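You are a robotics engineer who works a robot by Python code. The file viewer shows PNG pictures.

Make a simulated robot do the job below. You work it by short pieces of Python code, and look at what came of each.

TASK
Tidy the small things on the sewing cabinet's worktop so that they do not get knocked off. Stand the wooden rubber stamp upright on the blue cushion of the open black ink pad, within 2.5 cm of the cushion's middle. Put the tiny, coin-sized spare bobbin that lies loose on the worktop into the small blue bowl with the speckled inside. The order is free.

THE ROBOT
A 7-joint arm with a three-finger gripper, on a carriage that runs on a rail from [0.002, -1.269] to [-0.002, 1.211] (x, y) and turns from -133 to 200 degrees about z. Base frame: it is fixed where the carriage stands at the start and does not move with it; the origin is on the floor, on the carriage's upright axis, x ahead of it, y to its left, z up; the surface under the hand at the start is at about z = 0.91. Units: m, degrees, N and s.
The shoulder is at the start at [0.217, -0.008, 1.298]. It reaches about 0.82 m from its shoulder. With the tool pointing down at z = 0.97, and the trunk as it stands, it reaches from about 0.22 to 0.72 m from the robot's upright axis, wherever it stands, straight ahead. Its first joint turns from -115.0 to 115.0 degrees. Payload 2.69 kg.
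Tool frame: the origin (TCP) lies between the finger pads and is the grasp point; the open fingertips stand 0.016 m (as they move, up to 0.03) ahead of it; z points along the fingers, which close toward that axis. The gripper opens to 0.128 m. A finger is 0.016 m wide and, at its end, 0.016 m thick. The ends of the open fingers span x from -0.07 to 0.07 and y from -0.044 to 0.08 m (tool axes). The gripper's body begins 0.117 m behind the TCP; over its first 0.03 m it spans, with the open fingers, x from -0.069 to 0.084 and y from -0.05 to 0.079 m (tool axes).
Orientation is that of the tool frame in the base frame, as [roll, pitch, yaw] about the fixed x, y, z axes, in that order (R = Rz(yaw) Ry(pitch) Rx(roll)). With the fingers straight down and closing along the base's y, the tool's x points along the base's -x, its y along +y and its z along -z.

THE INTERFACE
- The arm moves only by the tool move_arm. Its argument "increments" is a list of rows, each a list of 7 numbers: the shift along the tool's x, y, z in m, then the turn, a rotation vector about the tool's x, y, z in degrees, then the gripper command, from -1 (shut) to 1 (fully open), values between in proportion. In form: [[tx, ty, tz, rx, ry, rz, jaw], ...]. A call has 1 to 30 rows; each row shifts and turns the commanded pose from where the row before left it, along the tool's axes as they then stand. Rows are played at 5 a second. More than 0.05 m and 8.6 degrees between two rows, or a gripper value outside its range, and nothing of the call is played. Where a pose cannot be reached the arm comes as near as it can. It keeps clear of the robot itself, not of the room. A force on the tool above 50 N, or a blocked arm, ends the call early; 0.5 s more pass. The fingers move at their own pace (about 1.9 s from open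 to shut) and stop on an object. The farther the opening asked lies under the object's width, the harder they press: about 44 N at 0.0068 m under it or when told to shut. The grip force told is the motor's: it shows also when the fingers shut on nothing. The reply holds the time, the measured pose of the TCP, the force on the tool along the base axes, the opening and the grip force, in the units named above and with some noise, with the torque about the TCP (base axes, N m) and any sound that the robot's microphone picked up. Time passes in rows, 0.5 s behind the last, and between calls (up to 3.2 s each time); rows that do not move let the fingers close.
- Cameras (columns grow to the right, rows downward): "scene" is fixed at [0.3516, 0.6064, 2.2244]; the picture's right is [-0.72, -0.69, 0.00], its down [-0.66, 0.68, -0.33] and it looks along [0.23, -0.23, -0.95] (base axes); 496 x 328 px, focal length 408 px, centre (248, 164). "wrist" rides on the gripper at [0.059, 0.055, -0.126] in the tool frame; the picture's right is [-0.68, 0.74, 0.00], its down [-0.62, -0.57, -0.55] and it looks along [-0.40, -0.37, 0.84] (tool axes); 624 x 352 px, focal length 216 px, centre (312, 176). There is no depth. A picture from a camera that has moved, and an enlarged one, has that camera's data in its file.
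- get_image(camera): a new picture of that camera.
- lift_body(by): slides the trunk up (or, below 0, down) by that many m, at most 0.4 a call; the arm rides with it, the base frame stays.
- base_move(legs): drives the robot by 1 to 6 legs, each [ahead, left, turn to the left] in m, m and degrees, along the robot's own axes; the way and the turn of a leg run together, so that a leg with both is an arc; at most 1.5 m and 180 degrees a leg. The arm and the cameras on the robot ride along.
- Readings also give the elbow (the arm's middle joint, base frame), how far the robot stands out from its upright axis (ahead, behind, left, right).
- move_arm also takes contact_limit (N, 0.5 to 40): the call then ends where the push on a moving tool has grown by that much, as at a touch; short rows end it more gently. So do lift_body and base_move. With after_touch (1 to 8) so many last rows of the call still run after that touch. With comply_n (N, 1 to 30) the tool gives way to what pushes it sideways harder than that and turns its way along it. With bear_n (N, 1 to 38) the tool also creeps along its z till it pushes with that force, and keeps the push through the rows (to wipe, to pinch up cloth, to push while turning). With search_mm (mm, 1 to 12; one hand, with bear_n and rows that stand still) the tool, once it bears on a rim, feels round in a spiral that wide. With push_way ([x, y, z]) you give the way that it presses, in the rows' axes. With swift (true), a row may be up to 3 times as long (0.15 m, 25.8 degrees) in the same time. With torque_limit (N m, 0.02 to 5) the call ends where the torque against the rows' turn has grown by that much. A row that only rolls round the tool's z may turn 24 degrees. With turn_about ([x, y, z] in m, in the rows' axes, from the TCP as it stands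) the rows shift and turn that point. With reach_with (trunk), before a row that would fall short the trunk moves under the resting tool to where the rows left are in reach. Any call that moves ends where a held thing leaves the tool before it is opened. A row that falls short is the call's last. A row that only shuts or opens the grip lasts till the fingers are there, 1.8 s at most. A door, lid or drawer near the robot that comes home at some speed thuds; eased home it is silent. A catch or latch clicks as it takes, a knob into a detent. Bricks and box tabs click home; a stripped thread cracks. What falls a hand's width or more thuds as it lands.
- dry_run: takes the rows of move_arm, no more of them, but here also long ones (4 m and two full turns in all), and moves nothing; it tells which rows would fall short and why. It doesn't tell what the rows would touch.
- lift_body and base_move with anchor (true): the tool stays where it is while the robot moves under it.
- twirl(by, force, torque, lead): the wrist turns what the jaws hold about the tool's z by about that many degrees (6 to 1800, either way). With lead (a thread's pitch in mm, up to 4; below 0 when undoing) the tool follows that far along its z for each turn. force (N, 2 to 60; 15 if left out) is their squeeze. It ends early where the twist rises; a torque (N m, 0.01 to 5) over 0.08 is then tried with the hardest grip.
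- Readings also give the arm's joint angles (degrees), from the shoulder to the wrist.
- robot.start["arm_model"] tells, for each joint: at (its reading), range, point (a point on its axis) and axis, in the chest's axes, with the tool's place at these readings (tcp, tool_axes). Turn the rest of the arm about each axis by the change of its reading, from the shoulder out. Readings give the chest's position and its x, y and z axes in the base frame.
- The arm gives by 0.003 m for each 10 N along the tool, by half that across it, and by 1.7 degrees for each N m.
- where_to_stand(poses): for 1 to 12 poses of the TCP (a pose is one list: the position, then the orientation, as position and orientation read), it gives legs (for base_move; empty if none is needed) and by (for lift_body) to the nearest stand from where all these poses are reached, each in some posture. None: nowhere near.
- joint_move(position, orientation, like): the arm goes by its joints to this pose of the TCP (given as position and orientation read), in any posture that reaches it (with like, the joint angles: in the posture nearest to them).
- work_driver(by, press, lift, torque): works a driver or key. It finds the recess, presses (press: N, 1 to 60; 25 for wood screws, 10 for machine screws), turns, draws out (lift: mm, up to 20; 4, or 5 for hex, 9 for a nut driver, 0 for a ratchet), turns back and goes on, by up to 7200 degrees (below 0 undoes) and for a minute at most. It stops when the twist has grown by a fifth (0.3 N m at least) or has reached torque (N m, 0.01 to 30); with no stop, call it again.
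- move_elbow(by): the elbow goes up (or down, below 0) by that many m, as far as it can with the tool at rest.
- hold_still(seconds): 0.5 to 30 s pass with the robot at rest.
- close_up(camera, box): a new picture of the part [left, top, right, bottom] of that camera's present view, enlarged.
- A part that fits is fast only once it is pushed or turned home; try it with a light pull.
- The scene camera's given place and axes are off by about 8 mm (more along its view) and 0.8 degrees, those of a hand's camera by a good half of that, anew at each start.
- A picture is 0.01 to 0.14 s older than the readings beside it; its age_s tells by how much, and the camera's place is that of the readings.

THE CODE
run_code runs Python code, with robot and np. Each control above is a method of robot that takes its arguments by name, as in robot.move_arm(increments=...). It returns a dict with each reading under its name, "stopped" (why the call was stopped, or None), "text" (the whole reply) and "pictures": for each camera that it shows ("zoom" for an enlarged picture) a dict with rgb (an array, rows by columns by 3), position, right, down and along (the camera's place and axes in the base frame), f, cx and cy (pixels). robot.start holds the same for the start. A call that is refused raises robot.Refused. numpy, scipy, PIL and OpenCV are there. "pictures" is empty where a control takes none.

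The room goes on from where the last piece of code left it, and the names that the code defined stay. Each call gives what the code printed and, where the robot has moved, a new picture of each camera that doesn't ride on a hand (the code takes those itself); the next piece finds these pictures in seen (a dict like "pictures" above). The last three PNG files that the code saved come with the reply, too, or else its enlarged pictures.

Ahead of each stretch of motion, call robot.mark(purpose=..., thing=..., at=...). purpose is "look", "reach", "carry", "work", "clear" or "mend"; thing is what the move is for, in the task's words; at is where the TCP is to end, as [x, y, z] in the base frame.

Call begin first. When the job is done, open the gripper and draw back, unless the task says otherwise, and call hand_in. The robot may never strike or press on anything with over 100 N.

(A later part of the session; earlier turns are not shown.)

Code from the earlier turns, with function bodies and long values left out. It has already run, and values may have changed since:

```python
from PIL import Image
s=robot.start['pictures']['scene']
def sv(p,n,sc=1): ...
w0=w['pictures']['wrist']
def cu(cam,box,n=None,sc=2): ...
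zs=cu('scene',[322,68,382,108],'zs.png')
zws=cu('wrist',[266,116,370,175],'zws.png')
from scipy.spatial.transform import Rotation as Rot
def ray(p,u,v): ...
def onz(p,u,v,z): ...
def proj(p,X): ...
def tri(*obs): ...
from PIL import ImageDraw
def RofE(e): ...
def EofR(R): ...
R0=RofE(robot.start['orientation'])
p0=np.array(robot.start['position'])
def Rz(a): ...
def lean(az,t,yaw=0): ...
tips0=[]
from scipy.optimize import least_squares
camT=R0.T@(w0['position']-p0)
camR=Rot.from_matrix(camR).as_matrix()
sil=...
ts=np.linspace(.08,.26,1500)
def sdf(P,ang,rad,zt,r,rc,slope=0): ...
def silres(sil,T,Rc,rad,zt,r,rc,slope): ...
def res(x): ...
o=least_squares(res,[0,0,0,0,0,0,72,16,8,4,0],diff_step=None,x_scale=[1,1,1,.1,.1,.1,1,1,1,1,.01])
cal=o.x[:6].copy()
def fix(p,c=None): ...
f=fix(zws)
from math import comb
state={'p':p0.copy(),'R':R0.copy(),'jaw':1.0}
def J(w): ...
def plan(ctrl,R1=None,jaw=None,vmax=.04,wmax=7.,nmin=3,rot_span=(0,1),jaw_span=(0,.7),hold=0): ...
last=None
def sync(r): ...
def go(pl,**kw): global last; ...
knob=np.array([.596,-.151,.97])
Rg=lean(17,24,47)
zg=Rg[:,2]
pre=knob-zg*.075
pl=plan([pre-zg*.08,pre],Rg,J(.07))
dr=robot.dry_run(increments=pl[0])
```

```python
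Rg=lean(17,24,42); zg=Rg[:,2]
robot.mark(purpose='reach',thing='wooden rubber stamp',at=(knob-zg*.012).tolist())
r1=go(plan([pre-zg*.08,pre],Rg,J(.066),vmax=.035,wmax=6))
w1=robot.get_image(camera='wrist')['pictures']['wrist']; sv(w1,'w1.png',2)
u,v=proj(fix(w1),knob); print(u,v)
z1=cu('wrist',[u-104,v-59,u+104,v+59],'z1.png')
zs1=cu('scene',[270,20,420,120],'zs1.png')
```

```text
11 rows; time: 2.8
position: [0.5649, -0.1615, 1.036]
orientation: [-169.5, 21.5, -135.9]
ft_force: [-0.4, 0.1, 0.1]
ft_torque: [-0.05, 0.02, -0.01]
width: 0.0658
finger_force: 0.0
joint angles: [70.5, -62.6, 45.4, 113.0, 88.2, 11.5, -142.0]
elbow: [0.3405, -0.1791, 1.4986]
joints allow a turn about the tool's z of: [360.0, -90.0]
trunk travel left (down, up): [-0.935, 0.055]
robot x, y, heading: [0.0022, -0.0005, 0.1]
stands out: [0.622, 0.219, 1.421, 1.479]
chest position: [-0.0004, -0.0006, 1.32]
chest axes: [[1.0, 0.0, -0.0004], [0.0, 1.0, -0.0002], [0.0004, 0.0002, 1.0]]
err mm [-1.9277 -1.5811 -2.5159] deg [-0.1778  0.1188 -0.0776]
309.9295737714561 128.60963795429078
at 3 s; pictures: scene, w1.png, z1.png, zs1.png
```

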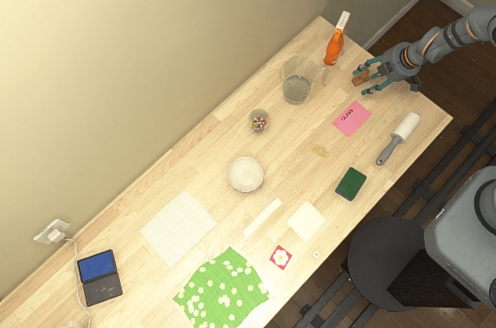

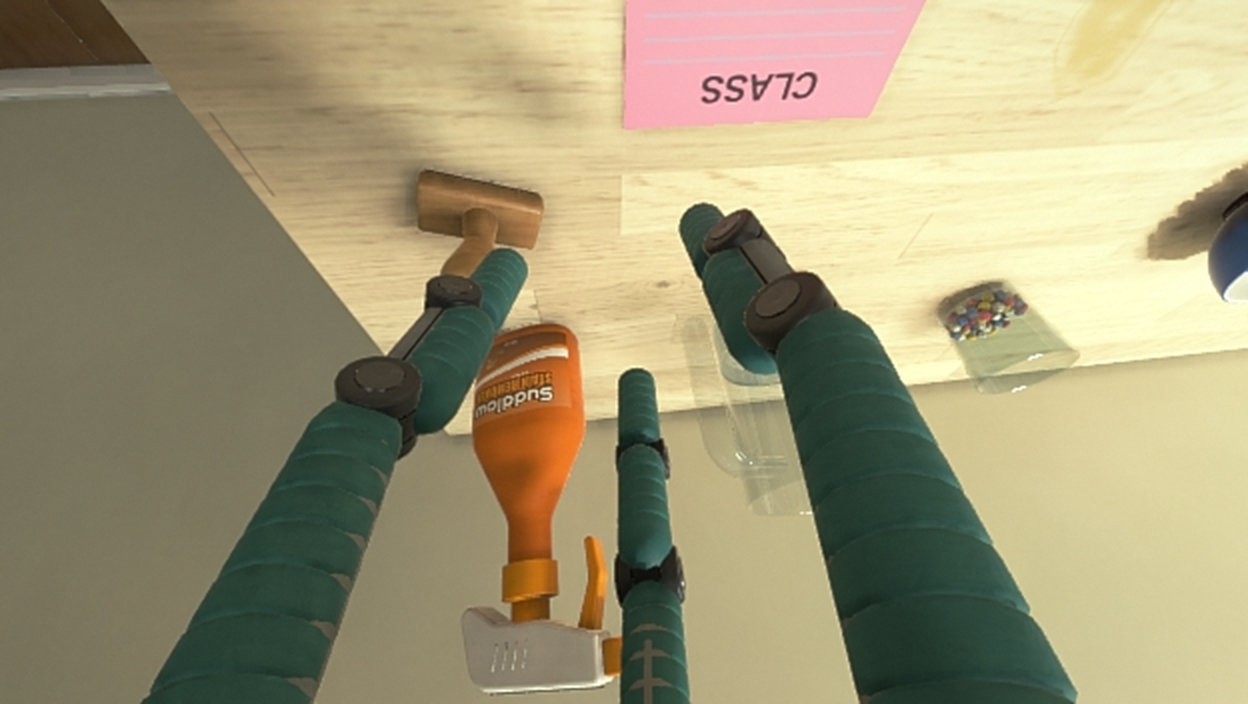

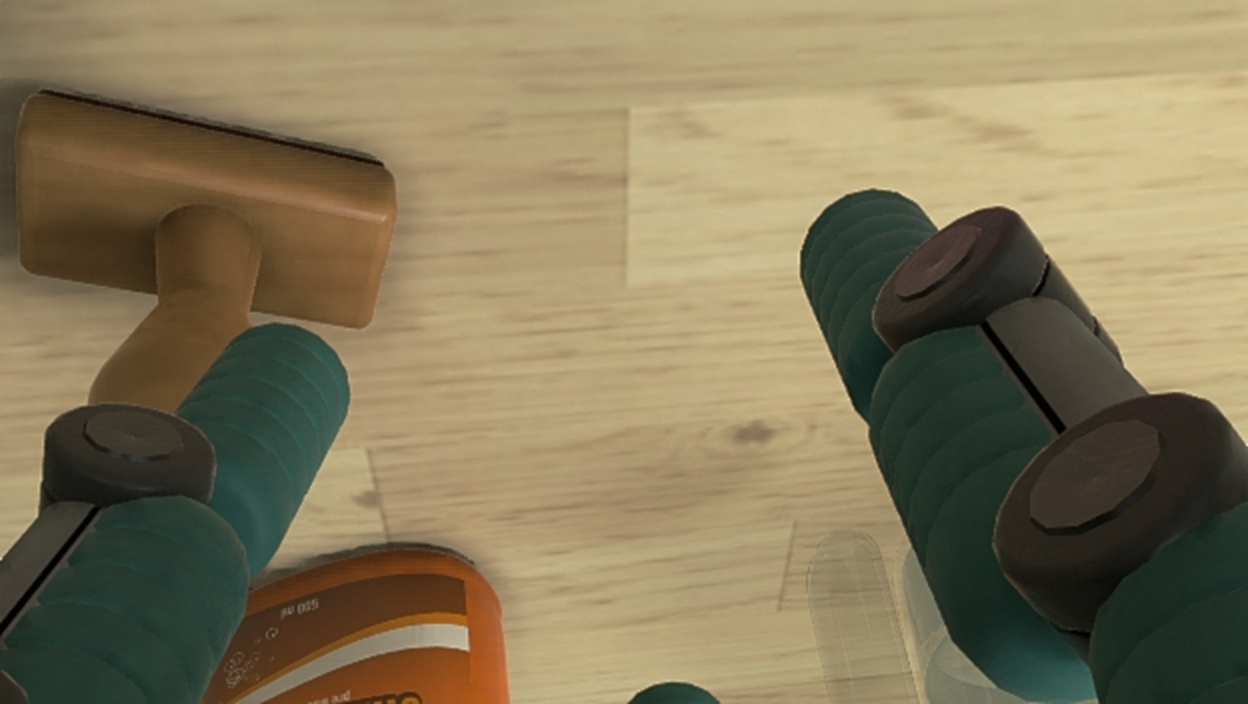

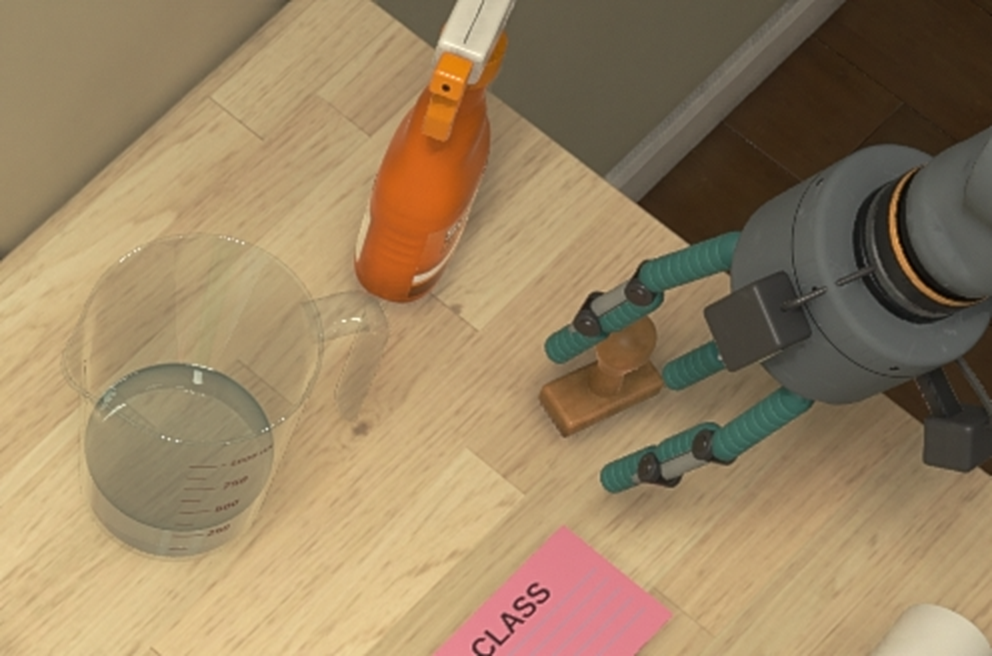

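```python
print({k:v for k,v in w1.items() if k!='rgb'})
print({k:v for k,v in z1.items() if k!='rgb'})
for c in (cal,np.zeros(6)):
    F=lambda p:fix(p,c)
    print('stem',tri((F(zws),599/2,318/2),(F(z1),208/2,240/2)))
    print('knot',tri((F(zws),1042/2,447/2),(F(z1),753/2,432/2)))
    print('card',tri((F(zws),536/2,147/2),(F(w1),624/2,129/2)))
    print('card2',tri((F(w0),713/2,175/2),(F(w1),871/2,117/2)))
    print('plank',tri((F(zws),768/2,386/2),(F(z1),627/2,287/2)))
w1b=robot.get_image(camera='wrist'); print(w1b['text']); w1b=w1b['pictures']['wrist']; sv(w1b,'w1b.png',2)
print({k:v for k,v in w1b.items() if k!='rgb'})
```

```text
{'position': array([ 0.4428, -0.1746,  1.121 ]), 'right': array([-0.0183,  0.9919,  0.1256]), 'down': array([ 0.5588, -0.0941,  0.824 ]), 'along': array([ 0.8291,  0.0852, -0.5526]), 'f': 216.5, 'cx': 312.0, 'cy': 176.0, 'age_s': 0.02}
{'position': array([ 0.4428, -0.1746,  1.121 ]), 'right': array([-0.0183,  0.9919,  0.1256]), 'down': array([ 0.5588, -0.0941,  0.824 ]), 'along': array([ 0.8291,  0.0852, -0.5526]), 'f': 645.8, 'cx': 318.3, 'cy': 317.4, 'age_s': 0.02}
stem (array([ 0.6097, -0.1913,  0.9046]), [0.033, 0.033])
knot (array([ 0.6849, -0.1098,  0.908 ]), [0.001, 0.001])
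card (array([ 0.5679, -0.1413,  0.9092]), [0.0006, 0.0006])
card2 (array([ 0.5663, -0.0136,  0.9132]), [0.0005, 0.0005])
plank (array([ 0.6364, -0.1417,  0.9083]), [0.0008, 0.0008])
stem (array([ 0.6028, -0.1936,  0.9026]), [0.0356, 0.0356])
knot (array([ 0.6828, -0.1109,  0.9009]), [0.0027, 0.0027])
card (array([ 0.5635, -0.1435,  0.9   ]), [0.0018, 0.0018])
card2 (array([ 0.561 , -0.0115,  0.9057]), [0.0013, 0.0013])
plank (array([ 0.6333, -0.1438,  0.9007]), [0.0024, 0.0024])
taken
{'position': array([ 0.4428, -0.1746,  1.121 ]), 'right': array([-0.0183,  0.9919,  0.1256]), 'down': array([ 0.5588, -0.0941,  0.824 ]), 'along': array([ 0.8291,  0.0852, -0.5526]), 'f': 216.5, 'cx': 312.0, 'cy': 176.0, 'age_s': 0.02}
at 3 s; pictures: w1b.png
```

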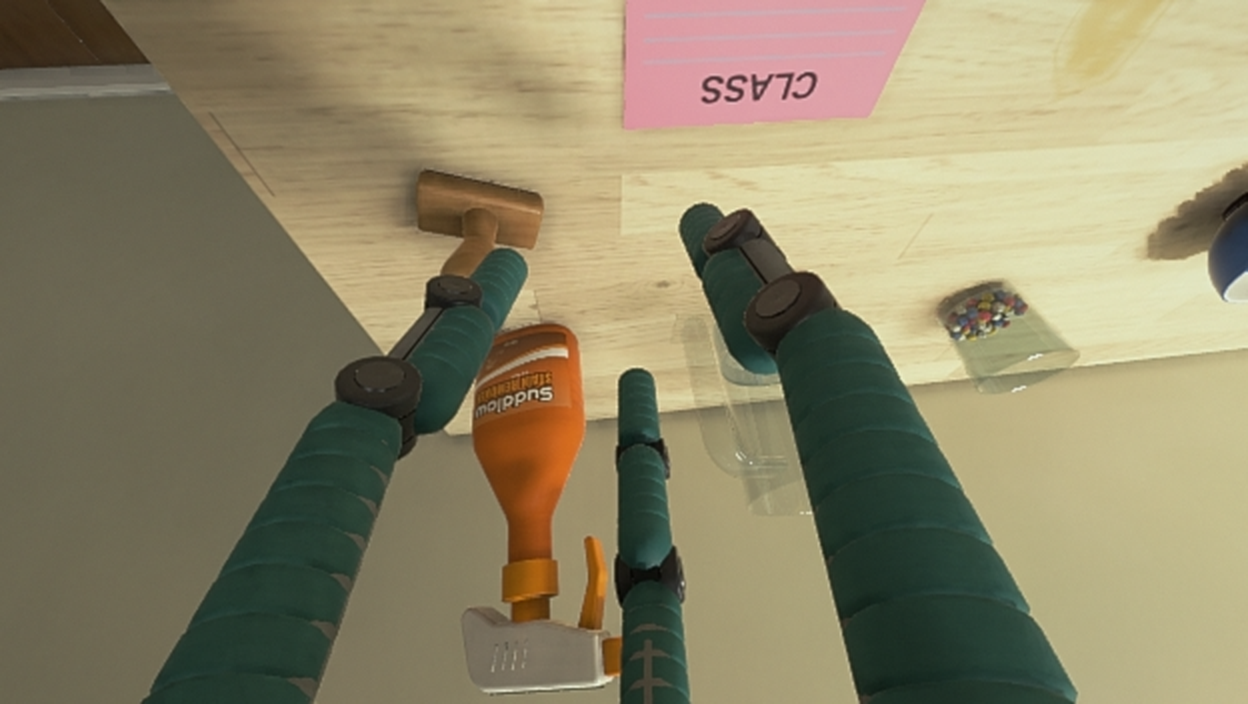

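```python
F=fix
for z in (.923,.925,.927,.93): print('stem',onz(F(z1),208/2,240/2,z),onz(F(zws),599/2,318/2,z))
print('bottom edge now',onz(F(z1),40/2,88/2,.909),onz(F(z1),385/2,160/2,.909))
print('bottom edge before',[onz(F(zws),u/2,v/2,.909) for u,v in [(420,287),(708,165)]])
print('far top corners now',onz(F(z1),22/2,272/2,.925),onz(F(z1),370/2,330/2,.925))
print('far top corners before',[onz(F(zws),u/2,v/2,.925) for u,v in [(484,440),(778,318)]])
z2=cu('scene',[332,56,392,96],'z2.png')
z3=cu('wrist',[170,76,300,150],'z3.png')
s1=robot.get_image(camera='scene')['pictures']['scene']
Image.fromarray(np.vstack([s['rgb'],s1['rgb']]).astype(np.uint8)).resize((992,1312),Image.LANCZOS).save('cmp.png')
```

```text
stem [ 0.6062 -0.2205  0.923 ] [ 0.5966 -0.1517  0.923 ]
stem [ 0.6046 -0.22    0.925 ] [ 0.5959 -0.1511  0.925 ]
stem [ 0.6031 -0.2195  0.927 ] [ 0.5952 -0.1505  0.927 ]
stem [ 0.6007 -0.2187  0.93  ] [ 0.5941 -0.1496  0.93  ]
bottom edge now [ 0.5837 -0.2435  0.909 ] [ 0.6021 -0.188   0.909 ]
bottom edge before [array([ 0.573, -0.177,  0.909]), array([ 0.5922, -0.1194,  0.909 ])]
far top corners now [ 0.6088 -0.2536  0.925 ] [ 0.6285 -0.195   0.925 ]
far top corners before [array([ 0.5999, -0.1849,  0.925 ]), array([ 0.6189, -0.1261,  0.925 ])]
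at 3 s; pictures: z2.png, z3.png, cmp.png
```

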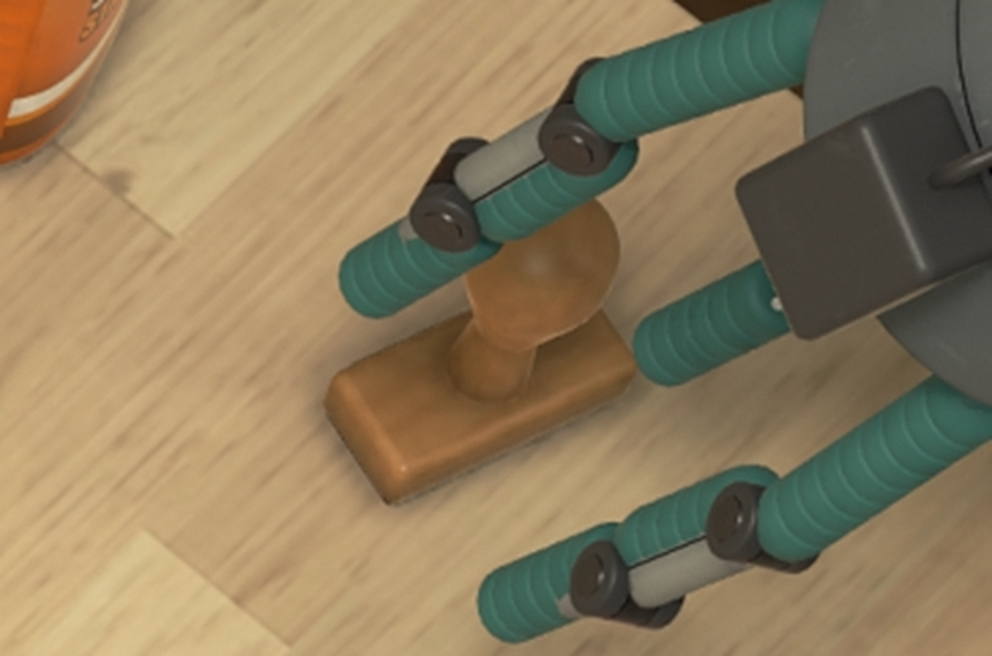

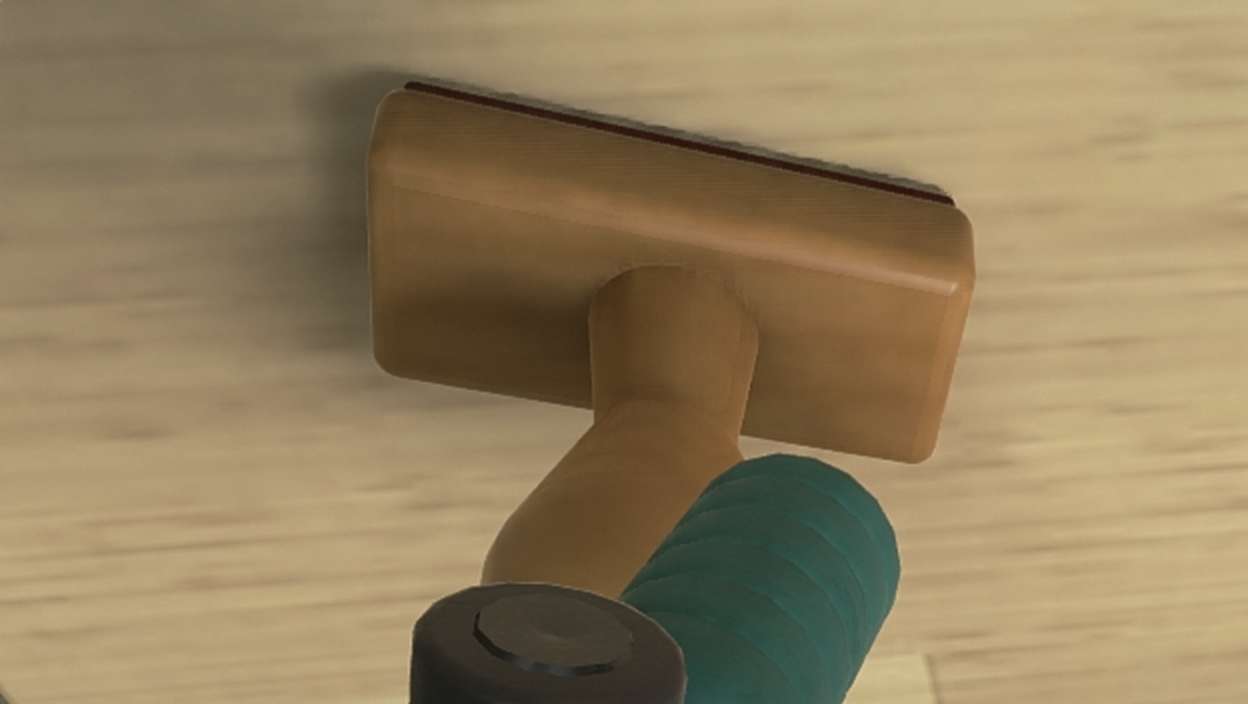

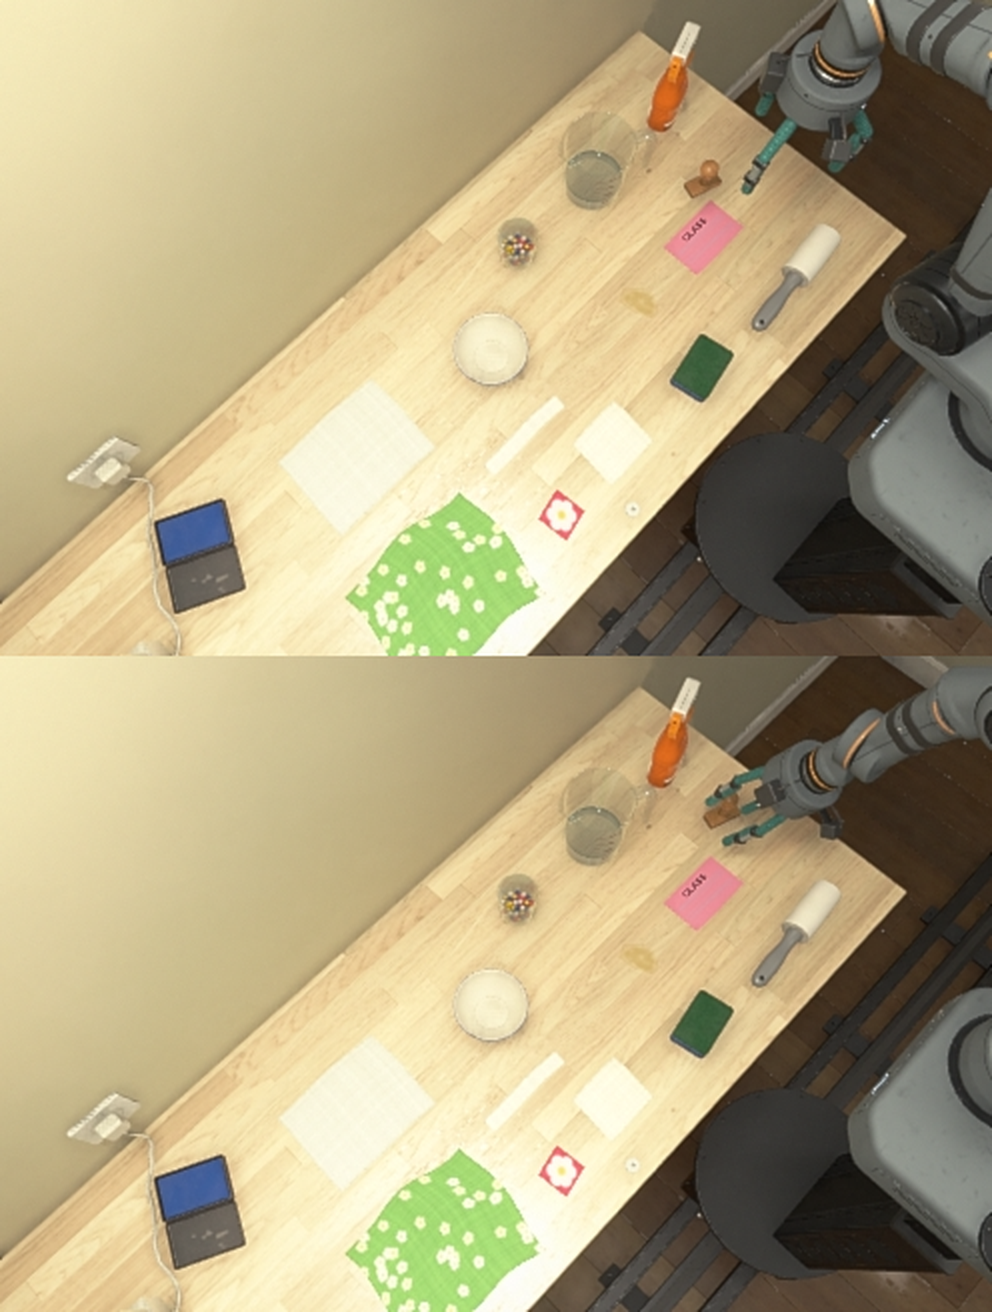

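```python
import cv2
ZT=.909
def ortho(p,x0,x1,y0,y1,res=.001,z=None):
    z=ZT if z is None else z
    xs=np.arange(x1,x0,-res); ys=np.arange(y1,y0,-res)
    X,Y=np.meshgrid(xs,ys,indexing='ij'); Q=np.stack([X,Y,np.full_like(X,z)],-1)-p['position']
    a=Q@p['along']; u=p['cx']+p['f']*(Q@p['right'])/a-.5; v=p['cy']+p['f']*(Q@p['down'])/a-.5
    u[a<=0]=-10
    return cv2.remap(np.asarray(p['rgb']).astype(np.uint8),u.astype('f4'),v.astype('f4'),cv2.INTER_CUBIC)
print('scene shift',onz(z2,543/2,266/2,.97)-onz(zs,543/2,273/2,.97),onz(z2,389/2,504/2,.91)-onz(zs,395/2,515/2,.91))
# stamp model overlay
def drawstamp(p,name,c,yaw,zb=ZT,sc=2):
    im=Image.open(name).convert('RGB'); d=ImageDraw.Draw(im)
    a=np.array([np.cos(np.radians(yaw)),np.sin(np.radians(yaw)),0]); b=np.array([-a[1],a[0],0])
    for h in (.0,.016):
        q=[tuple(proj(p,np.array([c[0],c[1],zb+h])+a*.031*i+b*.0145*j)*sc) for i,j in [(1,1),(1,-1),(-1,-1),(-1,1),(1,1)]]
        d.line(q,fill='red')
    K=np.array([c[0],c[1],zb+.061]); n=K-p['position']; n/=np.linalg.norm(n); e1=np.cross(n,[0,1,0]); e1/=np.linalg.norm(e1); e2=np.cross(n,e1)
    d.line([tuple(proj(p,K+.016*(np.cos(t)*e1+np.sin(t)*e2))*sc) for t in np.linspace(0,2*np.pi,50)],fill='cyan')
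    im.save(name.replace('.png','_o.png'))
drawstamp(F(z3),'z3.png',(.6055,-.220),71.5)
drawstamp(F(zws),'zws.png',(.596,-.151),71.5)
z4=cu('wrist',[268,165,372,224],'z4.png')
```

```text
scene shift [ 0.006  -0.0631  0.    ] [ 0.0077 -0.0643 -0.    ]
at 3 s; pictures: z3_o.png, zws_o.png, z4.png
```

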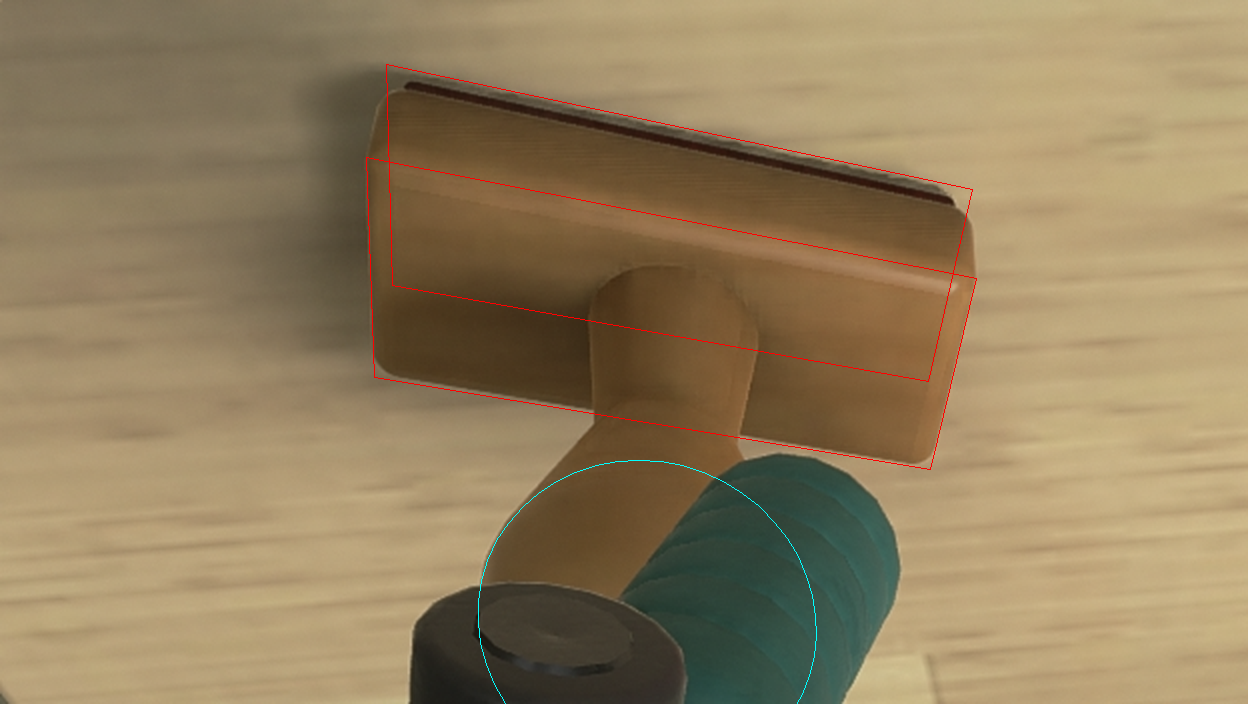

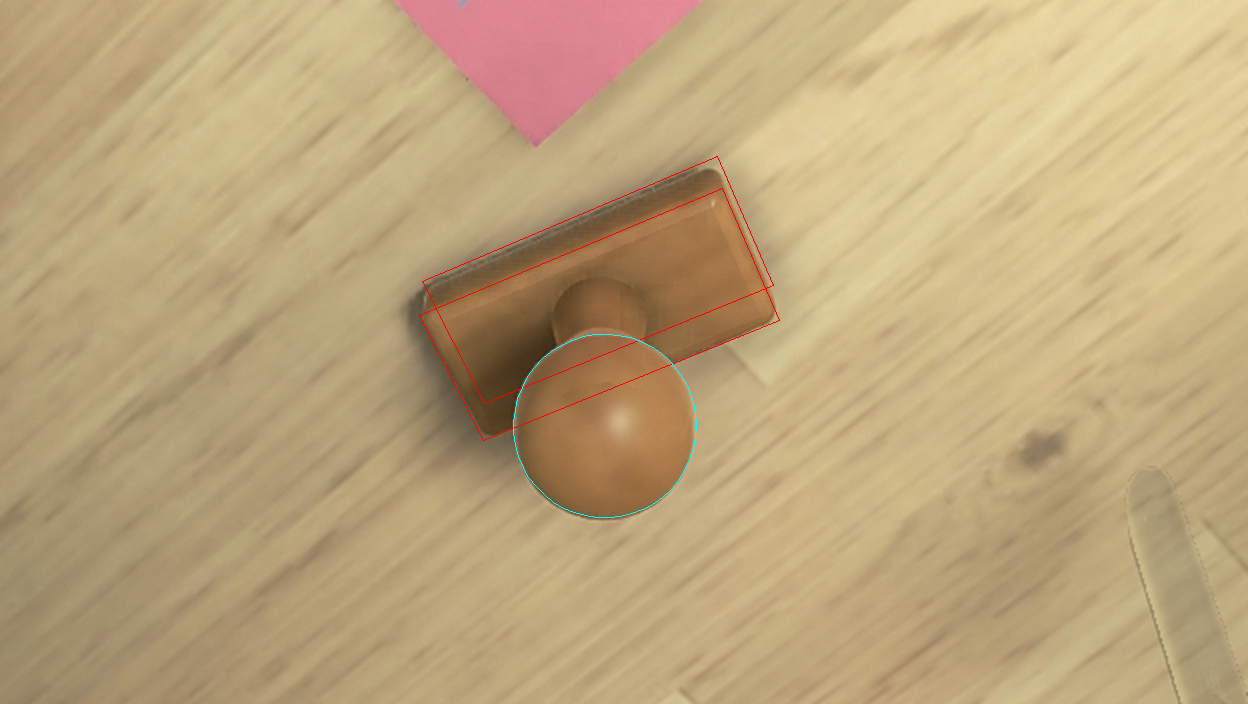

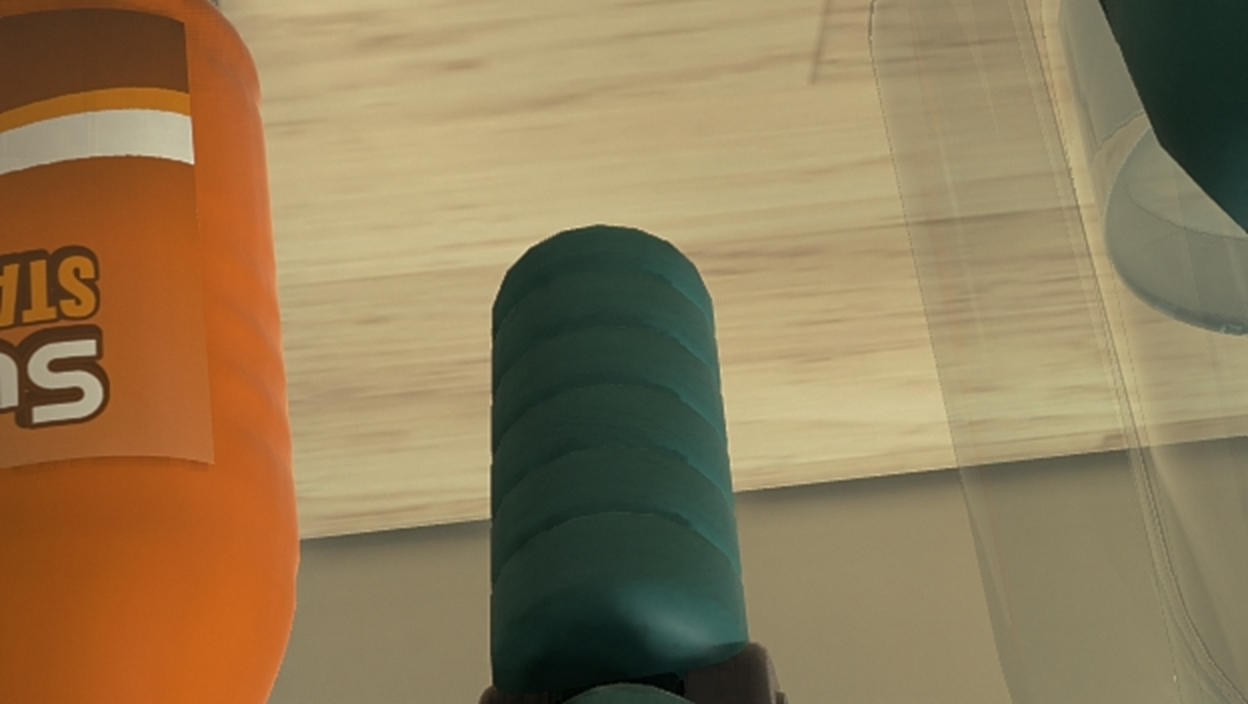

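```python
sil1=[(90,z1,[(860,402),(840,365),(803,275),(800,255),(806,230),(822,208),(846,193),(872,188),(898,192),(918,205),(937,230)]),
(330,z3,[(622,597),(680,520),(715,482),(745,461),(780,453),(820,459),(858,480),(884,512),(898,550),(899,585),(890,615),(845,700)]),
(210,z4,[(491,650),(491,450),(493,308),(505,274),(530,249),(563,231),(601,224),(639,229),(673,244),(698,268),(711,298),(724,420),(742,590)])]
pairs=[((zws,1042,447),(z1,753,432)),((zws,536,147),(w1,624,129)),((w0,713,175),(w1,871,117)),((zws,768,386),(z1,627,287))]
def res2(x):
    T=camT+x[:3]*1e-3; Rc=Rot.from_rotvec(np.radians(x[3:6])).as_matrix()@camR
    e=[(onz(fix(a[0],x),a[1]/2,a[2]/2,x[13]*1e-3)-onz(fix(b[0],x),b[1]/2,b[2]/2,x[13]*1e-3))[:2]/.0015 for a,b in pairs]
    return np.r_[res(x[:11]),silres(sil1,T,Rc,x[11]*1e-3,x[12]*1e-3,x[8]*1e-3,x[9]*1e-3,x[10])/.0002,(x[11]-40.9)/.5,np.ravel(e)]
o2=least_squares(res2,[*o.x,41,28,909],x_scale=[1,1,1,.1,.1,.1,1,1,1,1,.01,1,1,1])
print(o2.x,np.sqrt(np.diag(np.linalg.inv(o2.jac.T@o2.jac))),np.round(o2.fun[-45:],1))
cal=o2.x[:6].copy(); ZT=o2.x[13]*1e-3
print('stem',onz(F(z3),674/2,322/2,ZT+.016))
Rn=RofE(r1['orientation'])
for a in (90,210,330): print(a,np.array(r1['position'])+Rn@np.array([.041*np.cos(np.radians(a)),.041*np.sin(np.radians(a)),o2.x[12]*1e-3]))
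```

```text
[ -6.7568  -2.7025   6.0333  -0.0738  -0.4278   0.0207  72.0696  15.8995
   7.9124   1.3659   0.0283  40.8887  29.1567 909.793 ] [0.3314 0.4956 1.1047 0.1701 0.1051 0.0553 0.2441 0.395  0.0467 1.1146
 0.0042 0.15   0.4467 1.6062] [-2.1 -0.6 -1.3  0.1  1.1  1.2  0.8  0.2  0.1 -0.3 -1.3 -0.7  0.2 -0.9
 -0.4  0.1  0.3  0.2 -0.5 -0.7  0.   1.1  0.8  0.6  0.5 -0.1 -0.1 -0.5
 -0.2 -0.1 -0.2  0.   0.1  0.  -0.4 -0.8 -0.  -0.1  1.5 -0.3  0.7 -0.9
 -1.4 -0.   1.2]
stem [ 0.604  -0.2192  0.9258]
90 [ 0.5501 -0.1271  1.0024]
210 [ 0.6129 -0.1504  1.0258]
330 [ 0.5655 -0.1964  0.9998]
at 3 s; pictures: none, as the robot has not moved
```

```python
knob=np.array([.6042,-.2192,.9705])
def clearance(pl,K,rk,w):
    p=state['p'].copy();R=state['R'].copy();m=[]
    for row in pl[0]:
        for f in (.25,.5,.75,1):
            q=R.T@(K-(p+R@np.array(row[:3])*f))
            m.append(min(sdf(q[None],a,w/2+.008,.03,.008,.001)[0] for a in (90,210,330))-rk)
        p=p+R@np.array(row[:3]); R=R@Rot.from_rotvec(row[3:6],degrees=True).as_matrix()
    return min(m)
sync(r1)
pl=plan([knob-zg*.085,knob-zg*.075,knob-zg*.012],Rg,J(.066),vmax=.02)
print(clearance(pl,knob,.016,.066),robot.dry_run(increments=pl[0])['text'])
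if clearance(pl,knob,.016,.066)>.006:
    robot.mark(purpose='reach',thing='wooden rubber stamp',at=(knob-zg*.012).tolist())
    r2=go(pl)
    w2=robot.get_image(camera='wrist')['pictures']['wrist']; sv(w2,'w2.png',2)
    z5=cu('wrist',[182,60,442,207],'z5.png')
    drawstamp(F(z5),'z5.png',knob,71.5,ZT)
```

```text
0.016956967985027105 every row is in reach
9 rows; time: 5.1
position: [0.6022, -0.2212, 0.9837]
orientation: [-169.3, 21.8, -136.2]
ft_force: [0.5, 0.5, 0.2]
ft_torque: [0.0, -0.05, 0.01]
width: 0.0658
finger_force: 0.0
joint angles: [65.2, -48.3, 57.9, 99.7, 78.1, 15.3, -141.8]
elbow: [0.377, -0.221, 1.4453]
joints allow a turn about the tool's z of: [340.0, -90.0]
trunk travel left (down, up): [-0.935, 0.055]
robot x, y, heading: [0.0022, -0.0005, 0.1]
stands out: [0.659, 0.219, 1.421, 1.479]
chest position: [-0.0007, -0.0009, 1.32]
chest axes: [[1.0, 0.0, -0.0001], [0.0, 1.0, 0.0], [0.0001, 0.0, 1.0]]
err mm [ 2.6676 -0.573   2.2375] deg [ 0.1331 -0.1244  0.2517]
at 5 s; pictures: scene, w2.png, z5.png, z5_o.png
```

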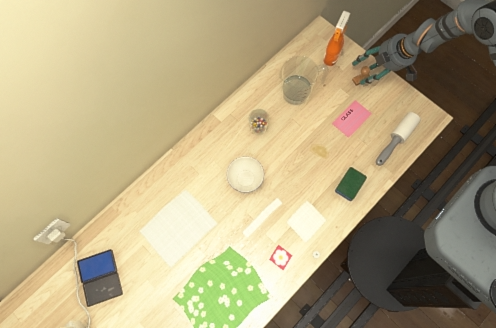

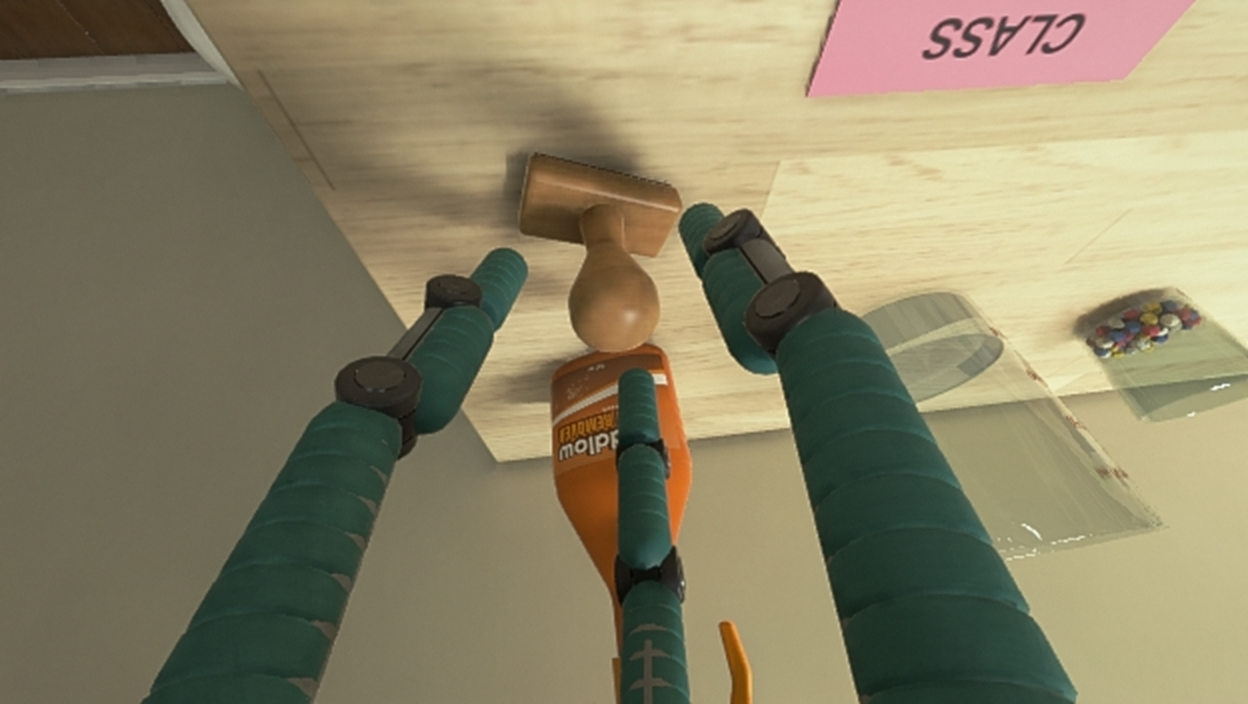

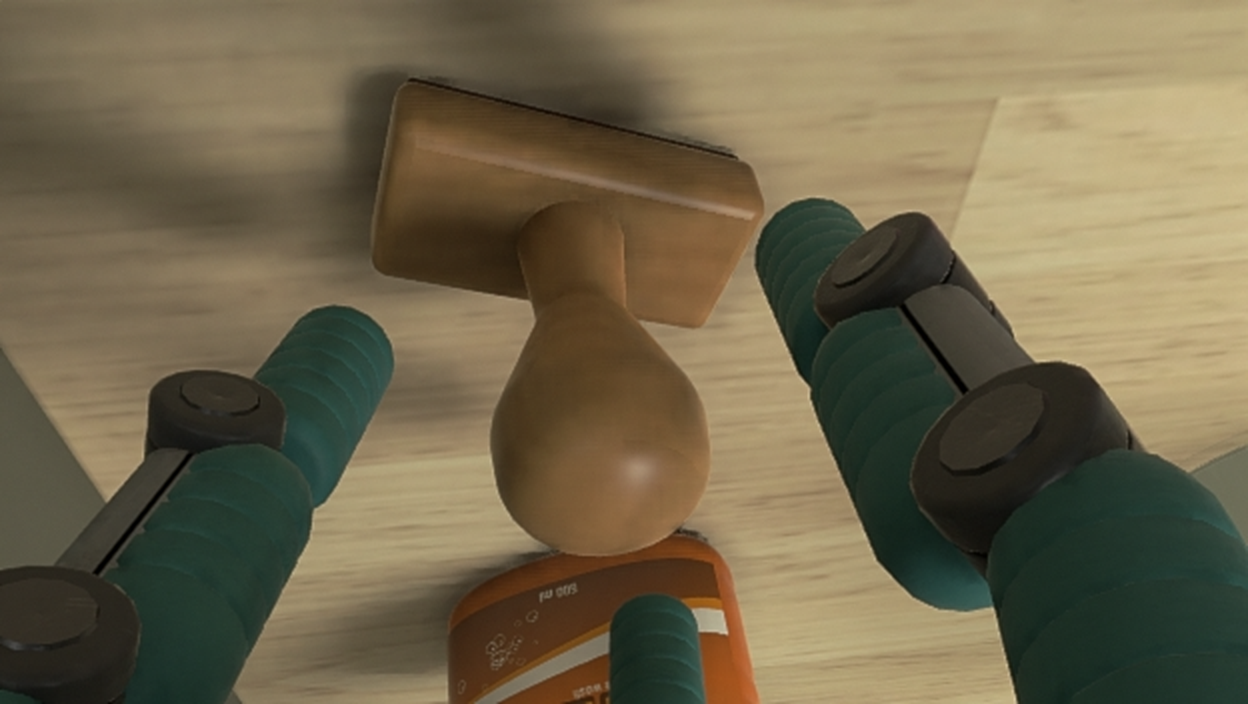

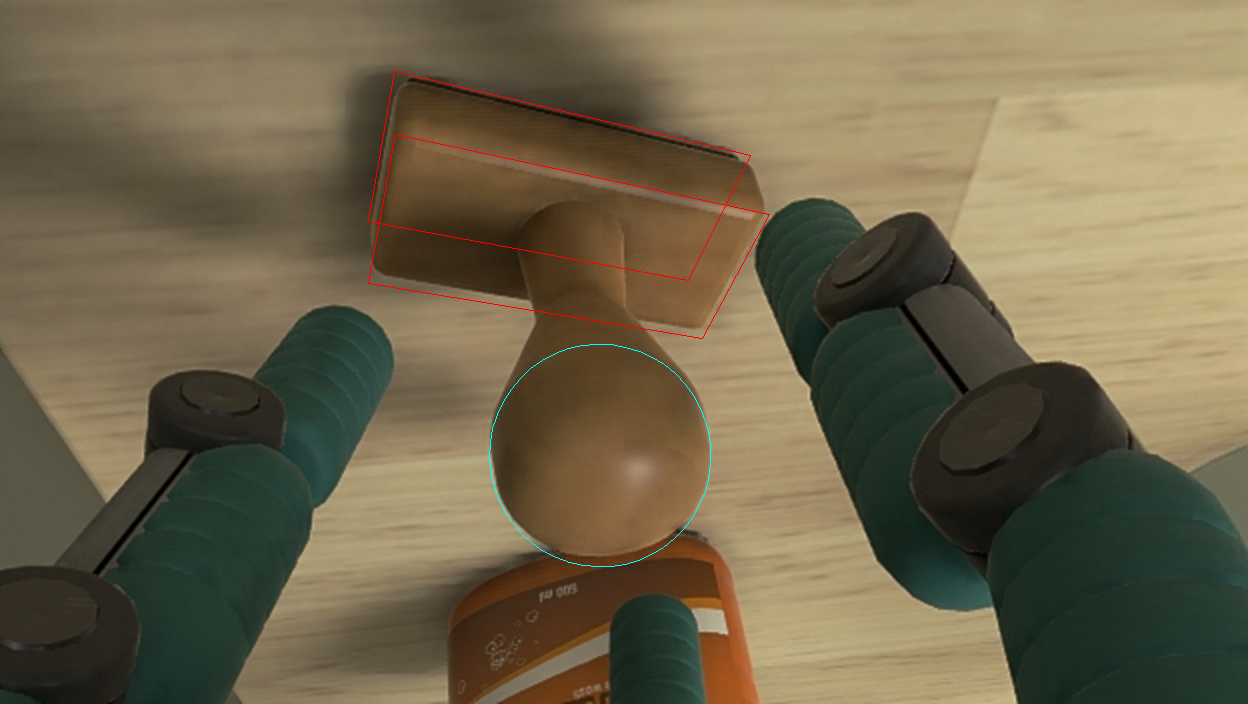

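```python
Rm=RofE(r2['orientation']); pm=np.array(r2['position'])
o_,d_=ray(F(z5),601/2,447/2)
K=o_+d_*((knob-o_)@d_); print(K, 'stem',onz(F(z5),571/2,238/2,ZT+.016))
q=Rm.T@(K-pm); print('knob in tool',q)
state['p']=state['p']+np.array([.0019,.0016,.0025])
dx,dy=q[0],q[1]
rows=[[dx*.5,dy*.5,0,0,0,0,J(.054)],[dx*.5,dy*.5,0,0,0,0,J(.044)],[0,0,0,0,0,0,J(.0255)],[0,0,0,0,0,0,J(.0255)]]
r3=go((rows,(state['p']+Rm@np.array([dx,dy,0]),Rg,J(.0255))))
z6=cu('wrist',[182,60,442,207],'z6.png')
drawstamp(F(z6),'z6.png',knob,71.5,ZT)
z7=cu('scene',[322,46,402,99],'z7.png')
```

```text
[ 0.6035 -0.219   0.9696] stem [ 0.602  -0.2187  0.9258]
knob in tool [0.003  0.0033 0.0136]
4 rows; time: 7.0
position: [0.5971, -0.2208, 0.9823]
orientation: [-169.3, 21.8, -136.2]
ft_force: [0.0, 0.2, -0.2]
mean force: [-0.09, -0.06, 0.2]
ft_torque: [0.04, 0.03, 0.01]
width: 0.0302
finger_force: 25.1
joint angles: [67.5, -51.0, 58.2, 99.7, 79.6, 15.2, -142.9]
elbow: [0.3705, -0.2189, 1.4392]
joints allow a turn about the tool's z of: [350.0, -90.0]
trunk travel left (down, up): [-0.935, 0.055]
robot x, y, heading: [0.0022, -0.0005, 0.1]
stands out: [0.638, 0.219, 1.421, 1.479]
chest position: [-0.0007, -0.0009, 1.32]
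chest axes: [[1.0, 0.0, 0.0], [0.0, 1.0, 0.0], [0.0, 0.0, 1.0]]
err mm [-0.2597 -2.3629  0.0102] deg [ 0.1331 -0.1244  0.2517]
at 7 s; pictures: scene, z6.png, z6_o.png, z7.png
```

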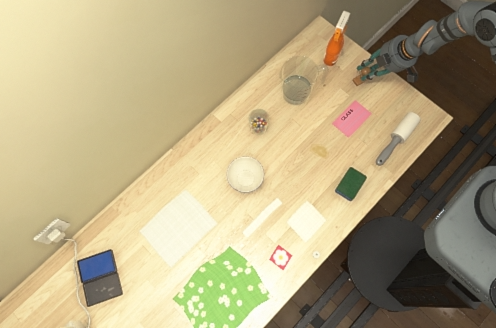

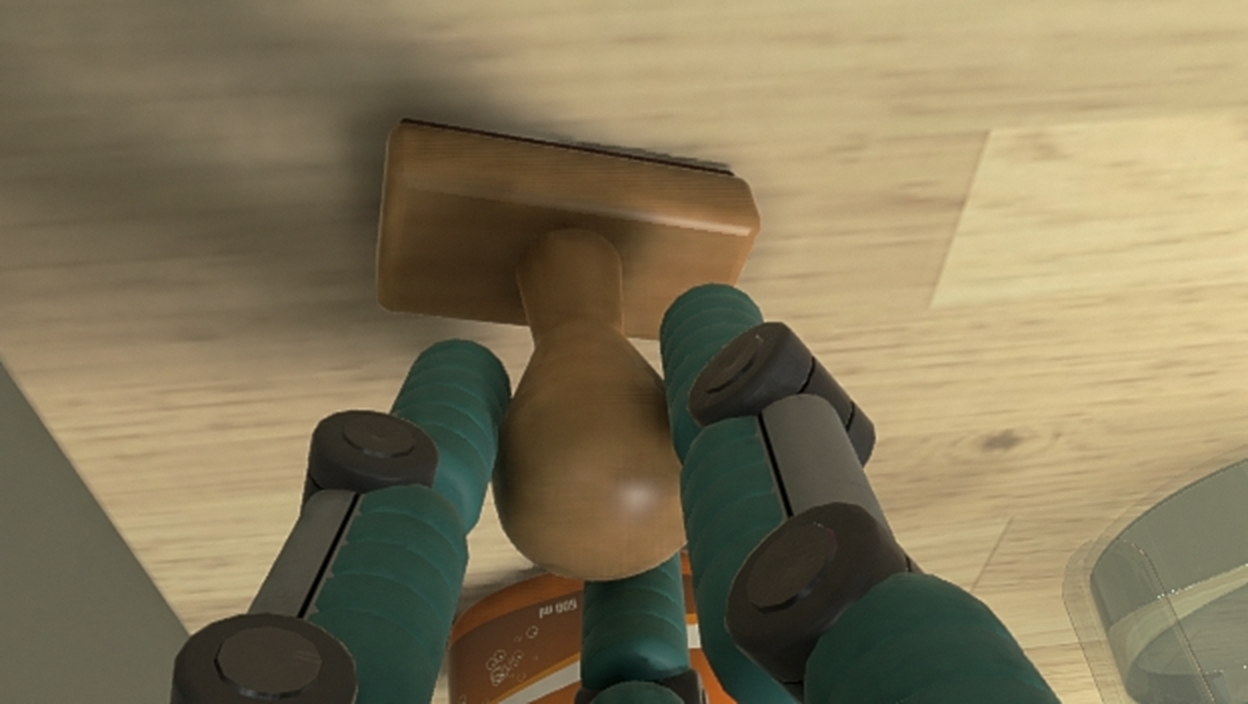

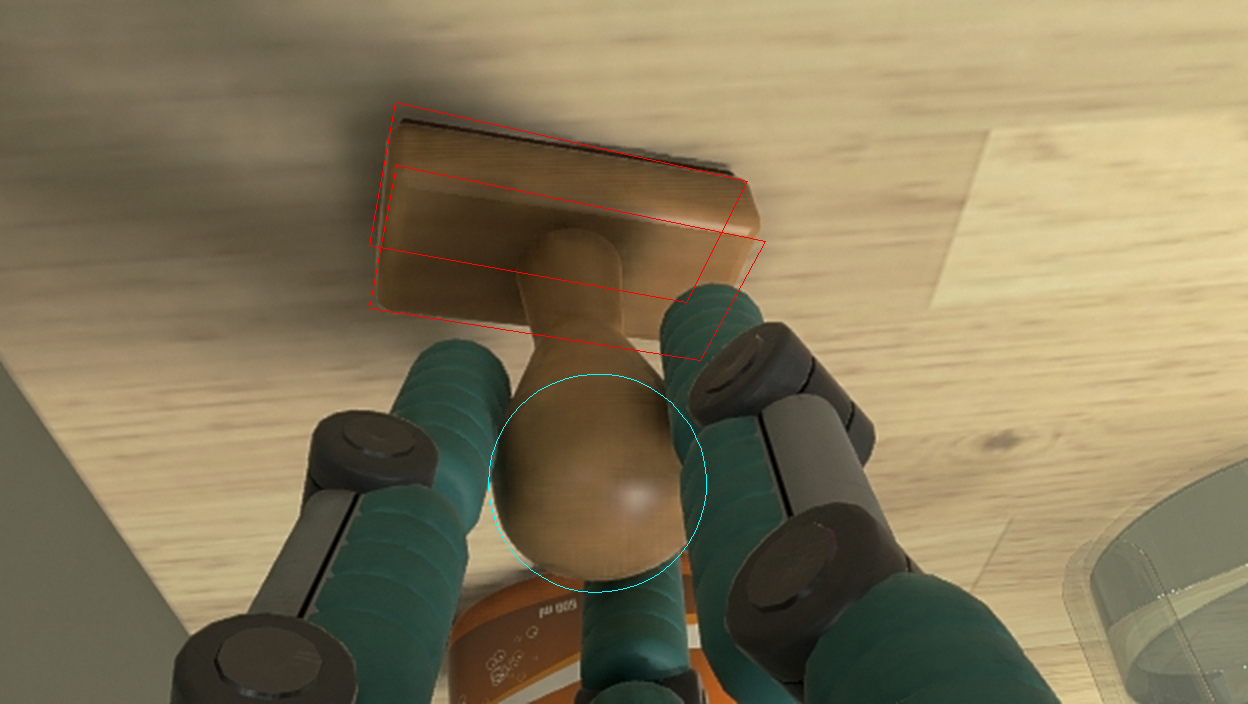

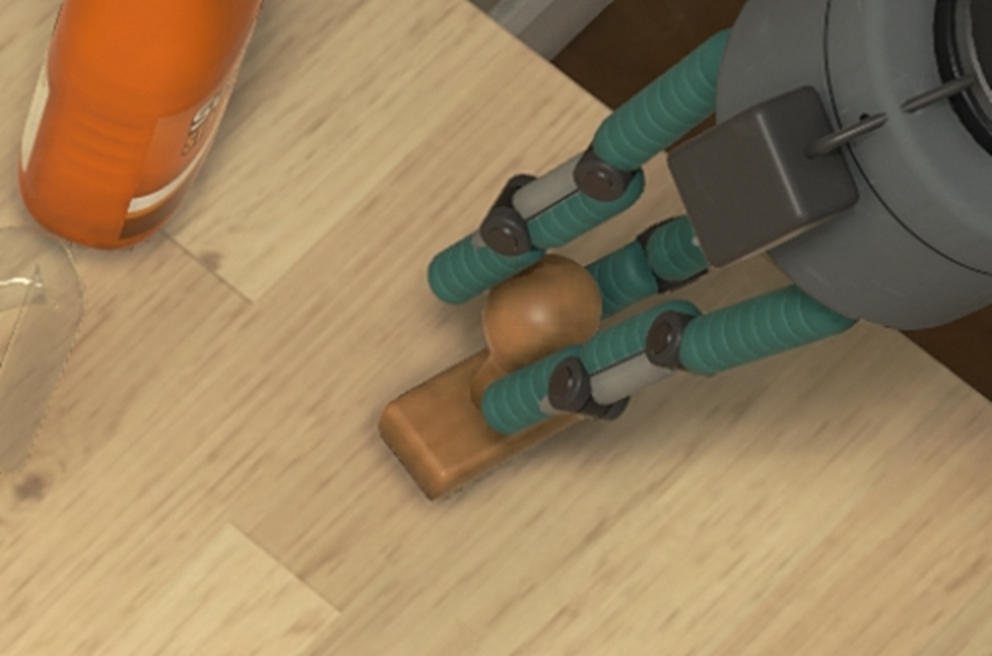

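```python
pg=np.array(r3['position']); Rgm=RofE(r3['orientation'])
foot_t=Rgm.T@(np.array([.6028,-.219,ZT])-pg); print('foot in tool',foot_t)
robot.mark(purpose='carry',thing='wooden rubber stamp',at=[.768,.868,.996])
r4=go(plan([[.585,-.22,1.08],[.56,-.08,1.10]],Rg,vmax=.03))
if r4['width']>.027 and not r4['stopped']:
    r5=robot.base_move(legs=[[0,.61,0]]); print(r5['text']); sync(r5)
    w3=robot.get_image(camera='wrist')['pictures']['wrist']; sv(w3,'w3.png',2)
```

```text
foot in tool [0.022  0.0103 0.0686]
10 rows; time: 9.4
position: [0.559, -0.0826, 1.0985]
orientation: [-169.2, 21.7, -135.7]
ft_force: [0.9, -0.2, -0.1]
ft_torque: [0.03, 0.0, 0.01]
width: 0.0302
finger_force: 25.5
joint angles: [53.3, -55.6, 28.8, 127.3, 84.8, 6.7, -126.8]
elbow: [0.323, -0.1208, 1.5517]
joints allow a turn about the tool's z of: [340.0, -120.0]
trunk travel left (down, up): [-0.935, 0.055]
robot x, y, heading: [0.0022, -0.0005, 0.1]
stands out: [0.6, 0.219, 1.421, 1.479]
chest position: [-0.0009, 0.0004, 1.317]
chest axes: [[1.0, 0.0, 0.0001], [0.0, 1.0, -0.0001], [-0.0001, 0.0001, 1.0]]
err mm [-1.  -2.6 -1.5] deg [ 0.0483 -0.1125 -0.2232]
time: 12.7
position: [0.5584, 0.539, 1.0978]
orientation: [-169.0, 21.6, -135.7]
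ft_force: [0.0, 0.4, -0.2]
ft_torque: [-0.04, -0.01, -0.01]
width: 0.0302
finger_force: 25.1
joint angles: [53.0, -55.3, 28.7, 127.4, 84.7, 6.7, -126.7]
elbow: [0.3233, 0.5014, 1.5503]
trunk travel left (down, up): [-0.935, 0.055]
robot x, y, heading: [0.0018, 0.6156, 0.4]
stands out: [0.6, 0.219, 0.803, 2.097]
chest position: [-0.0014, 0.6177, 1.3181]
chest axes: [[1.0, 0.0016, 0.0], [-0.0016, 1.0, -0.0012], [0.0, 0.0012, 1.0]]
at 13 s; pictures: scene, w3.png
```

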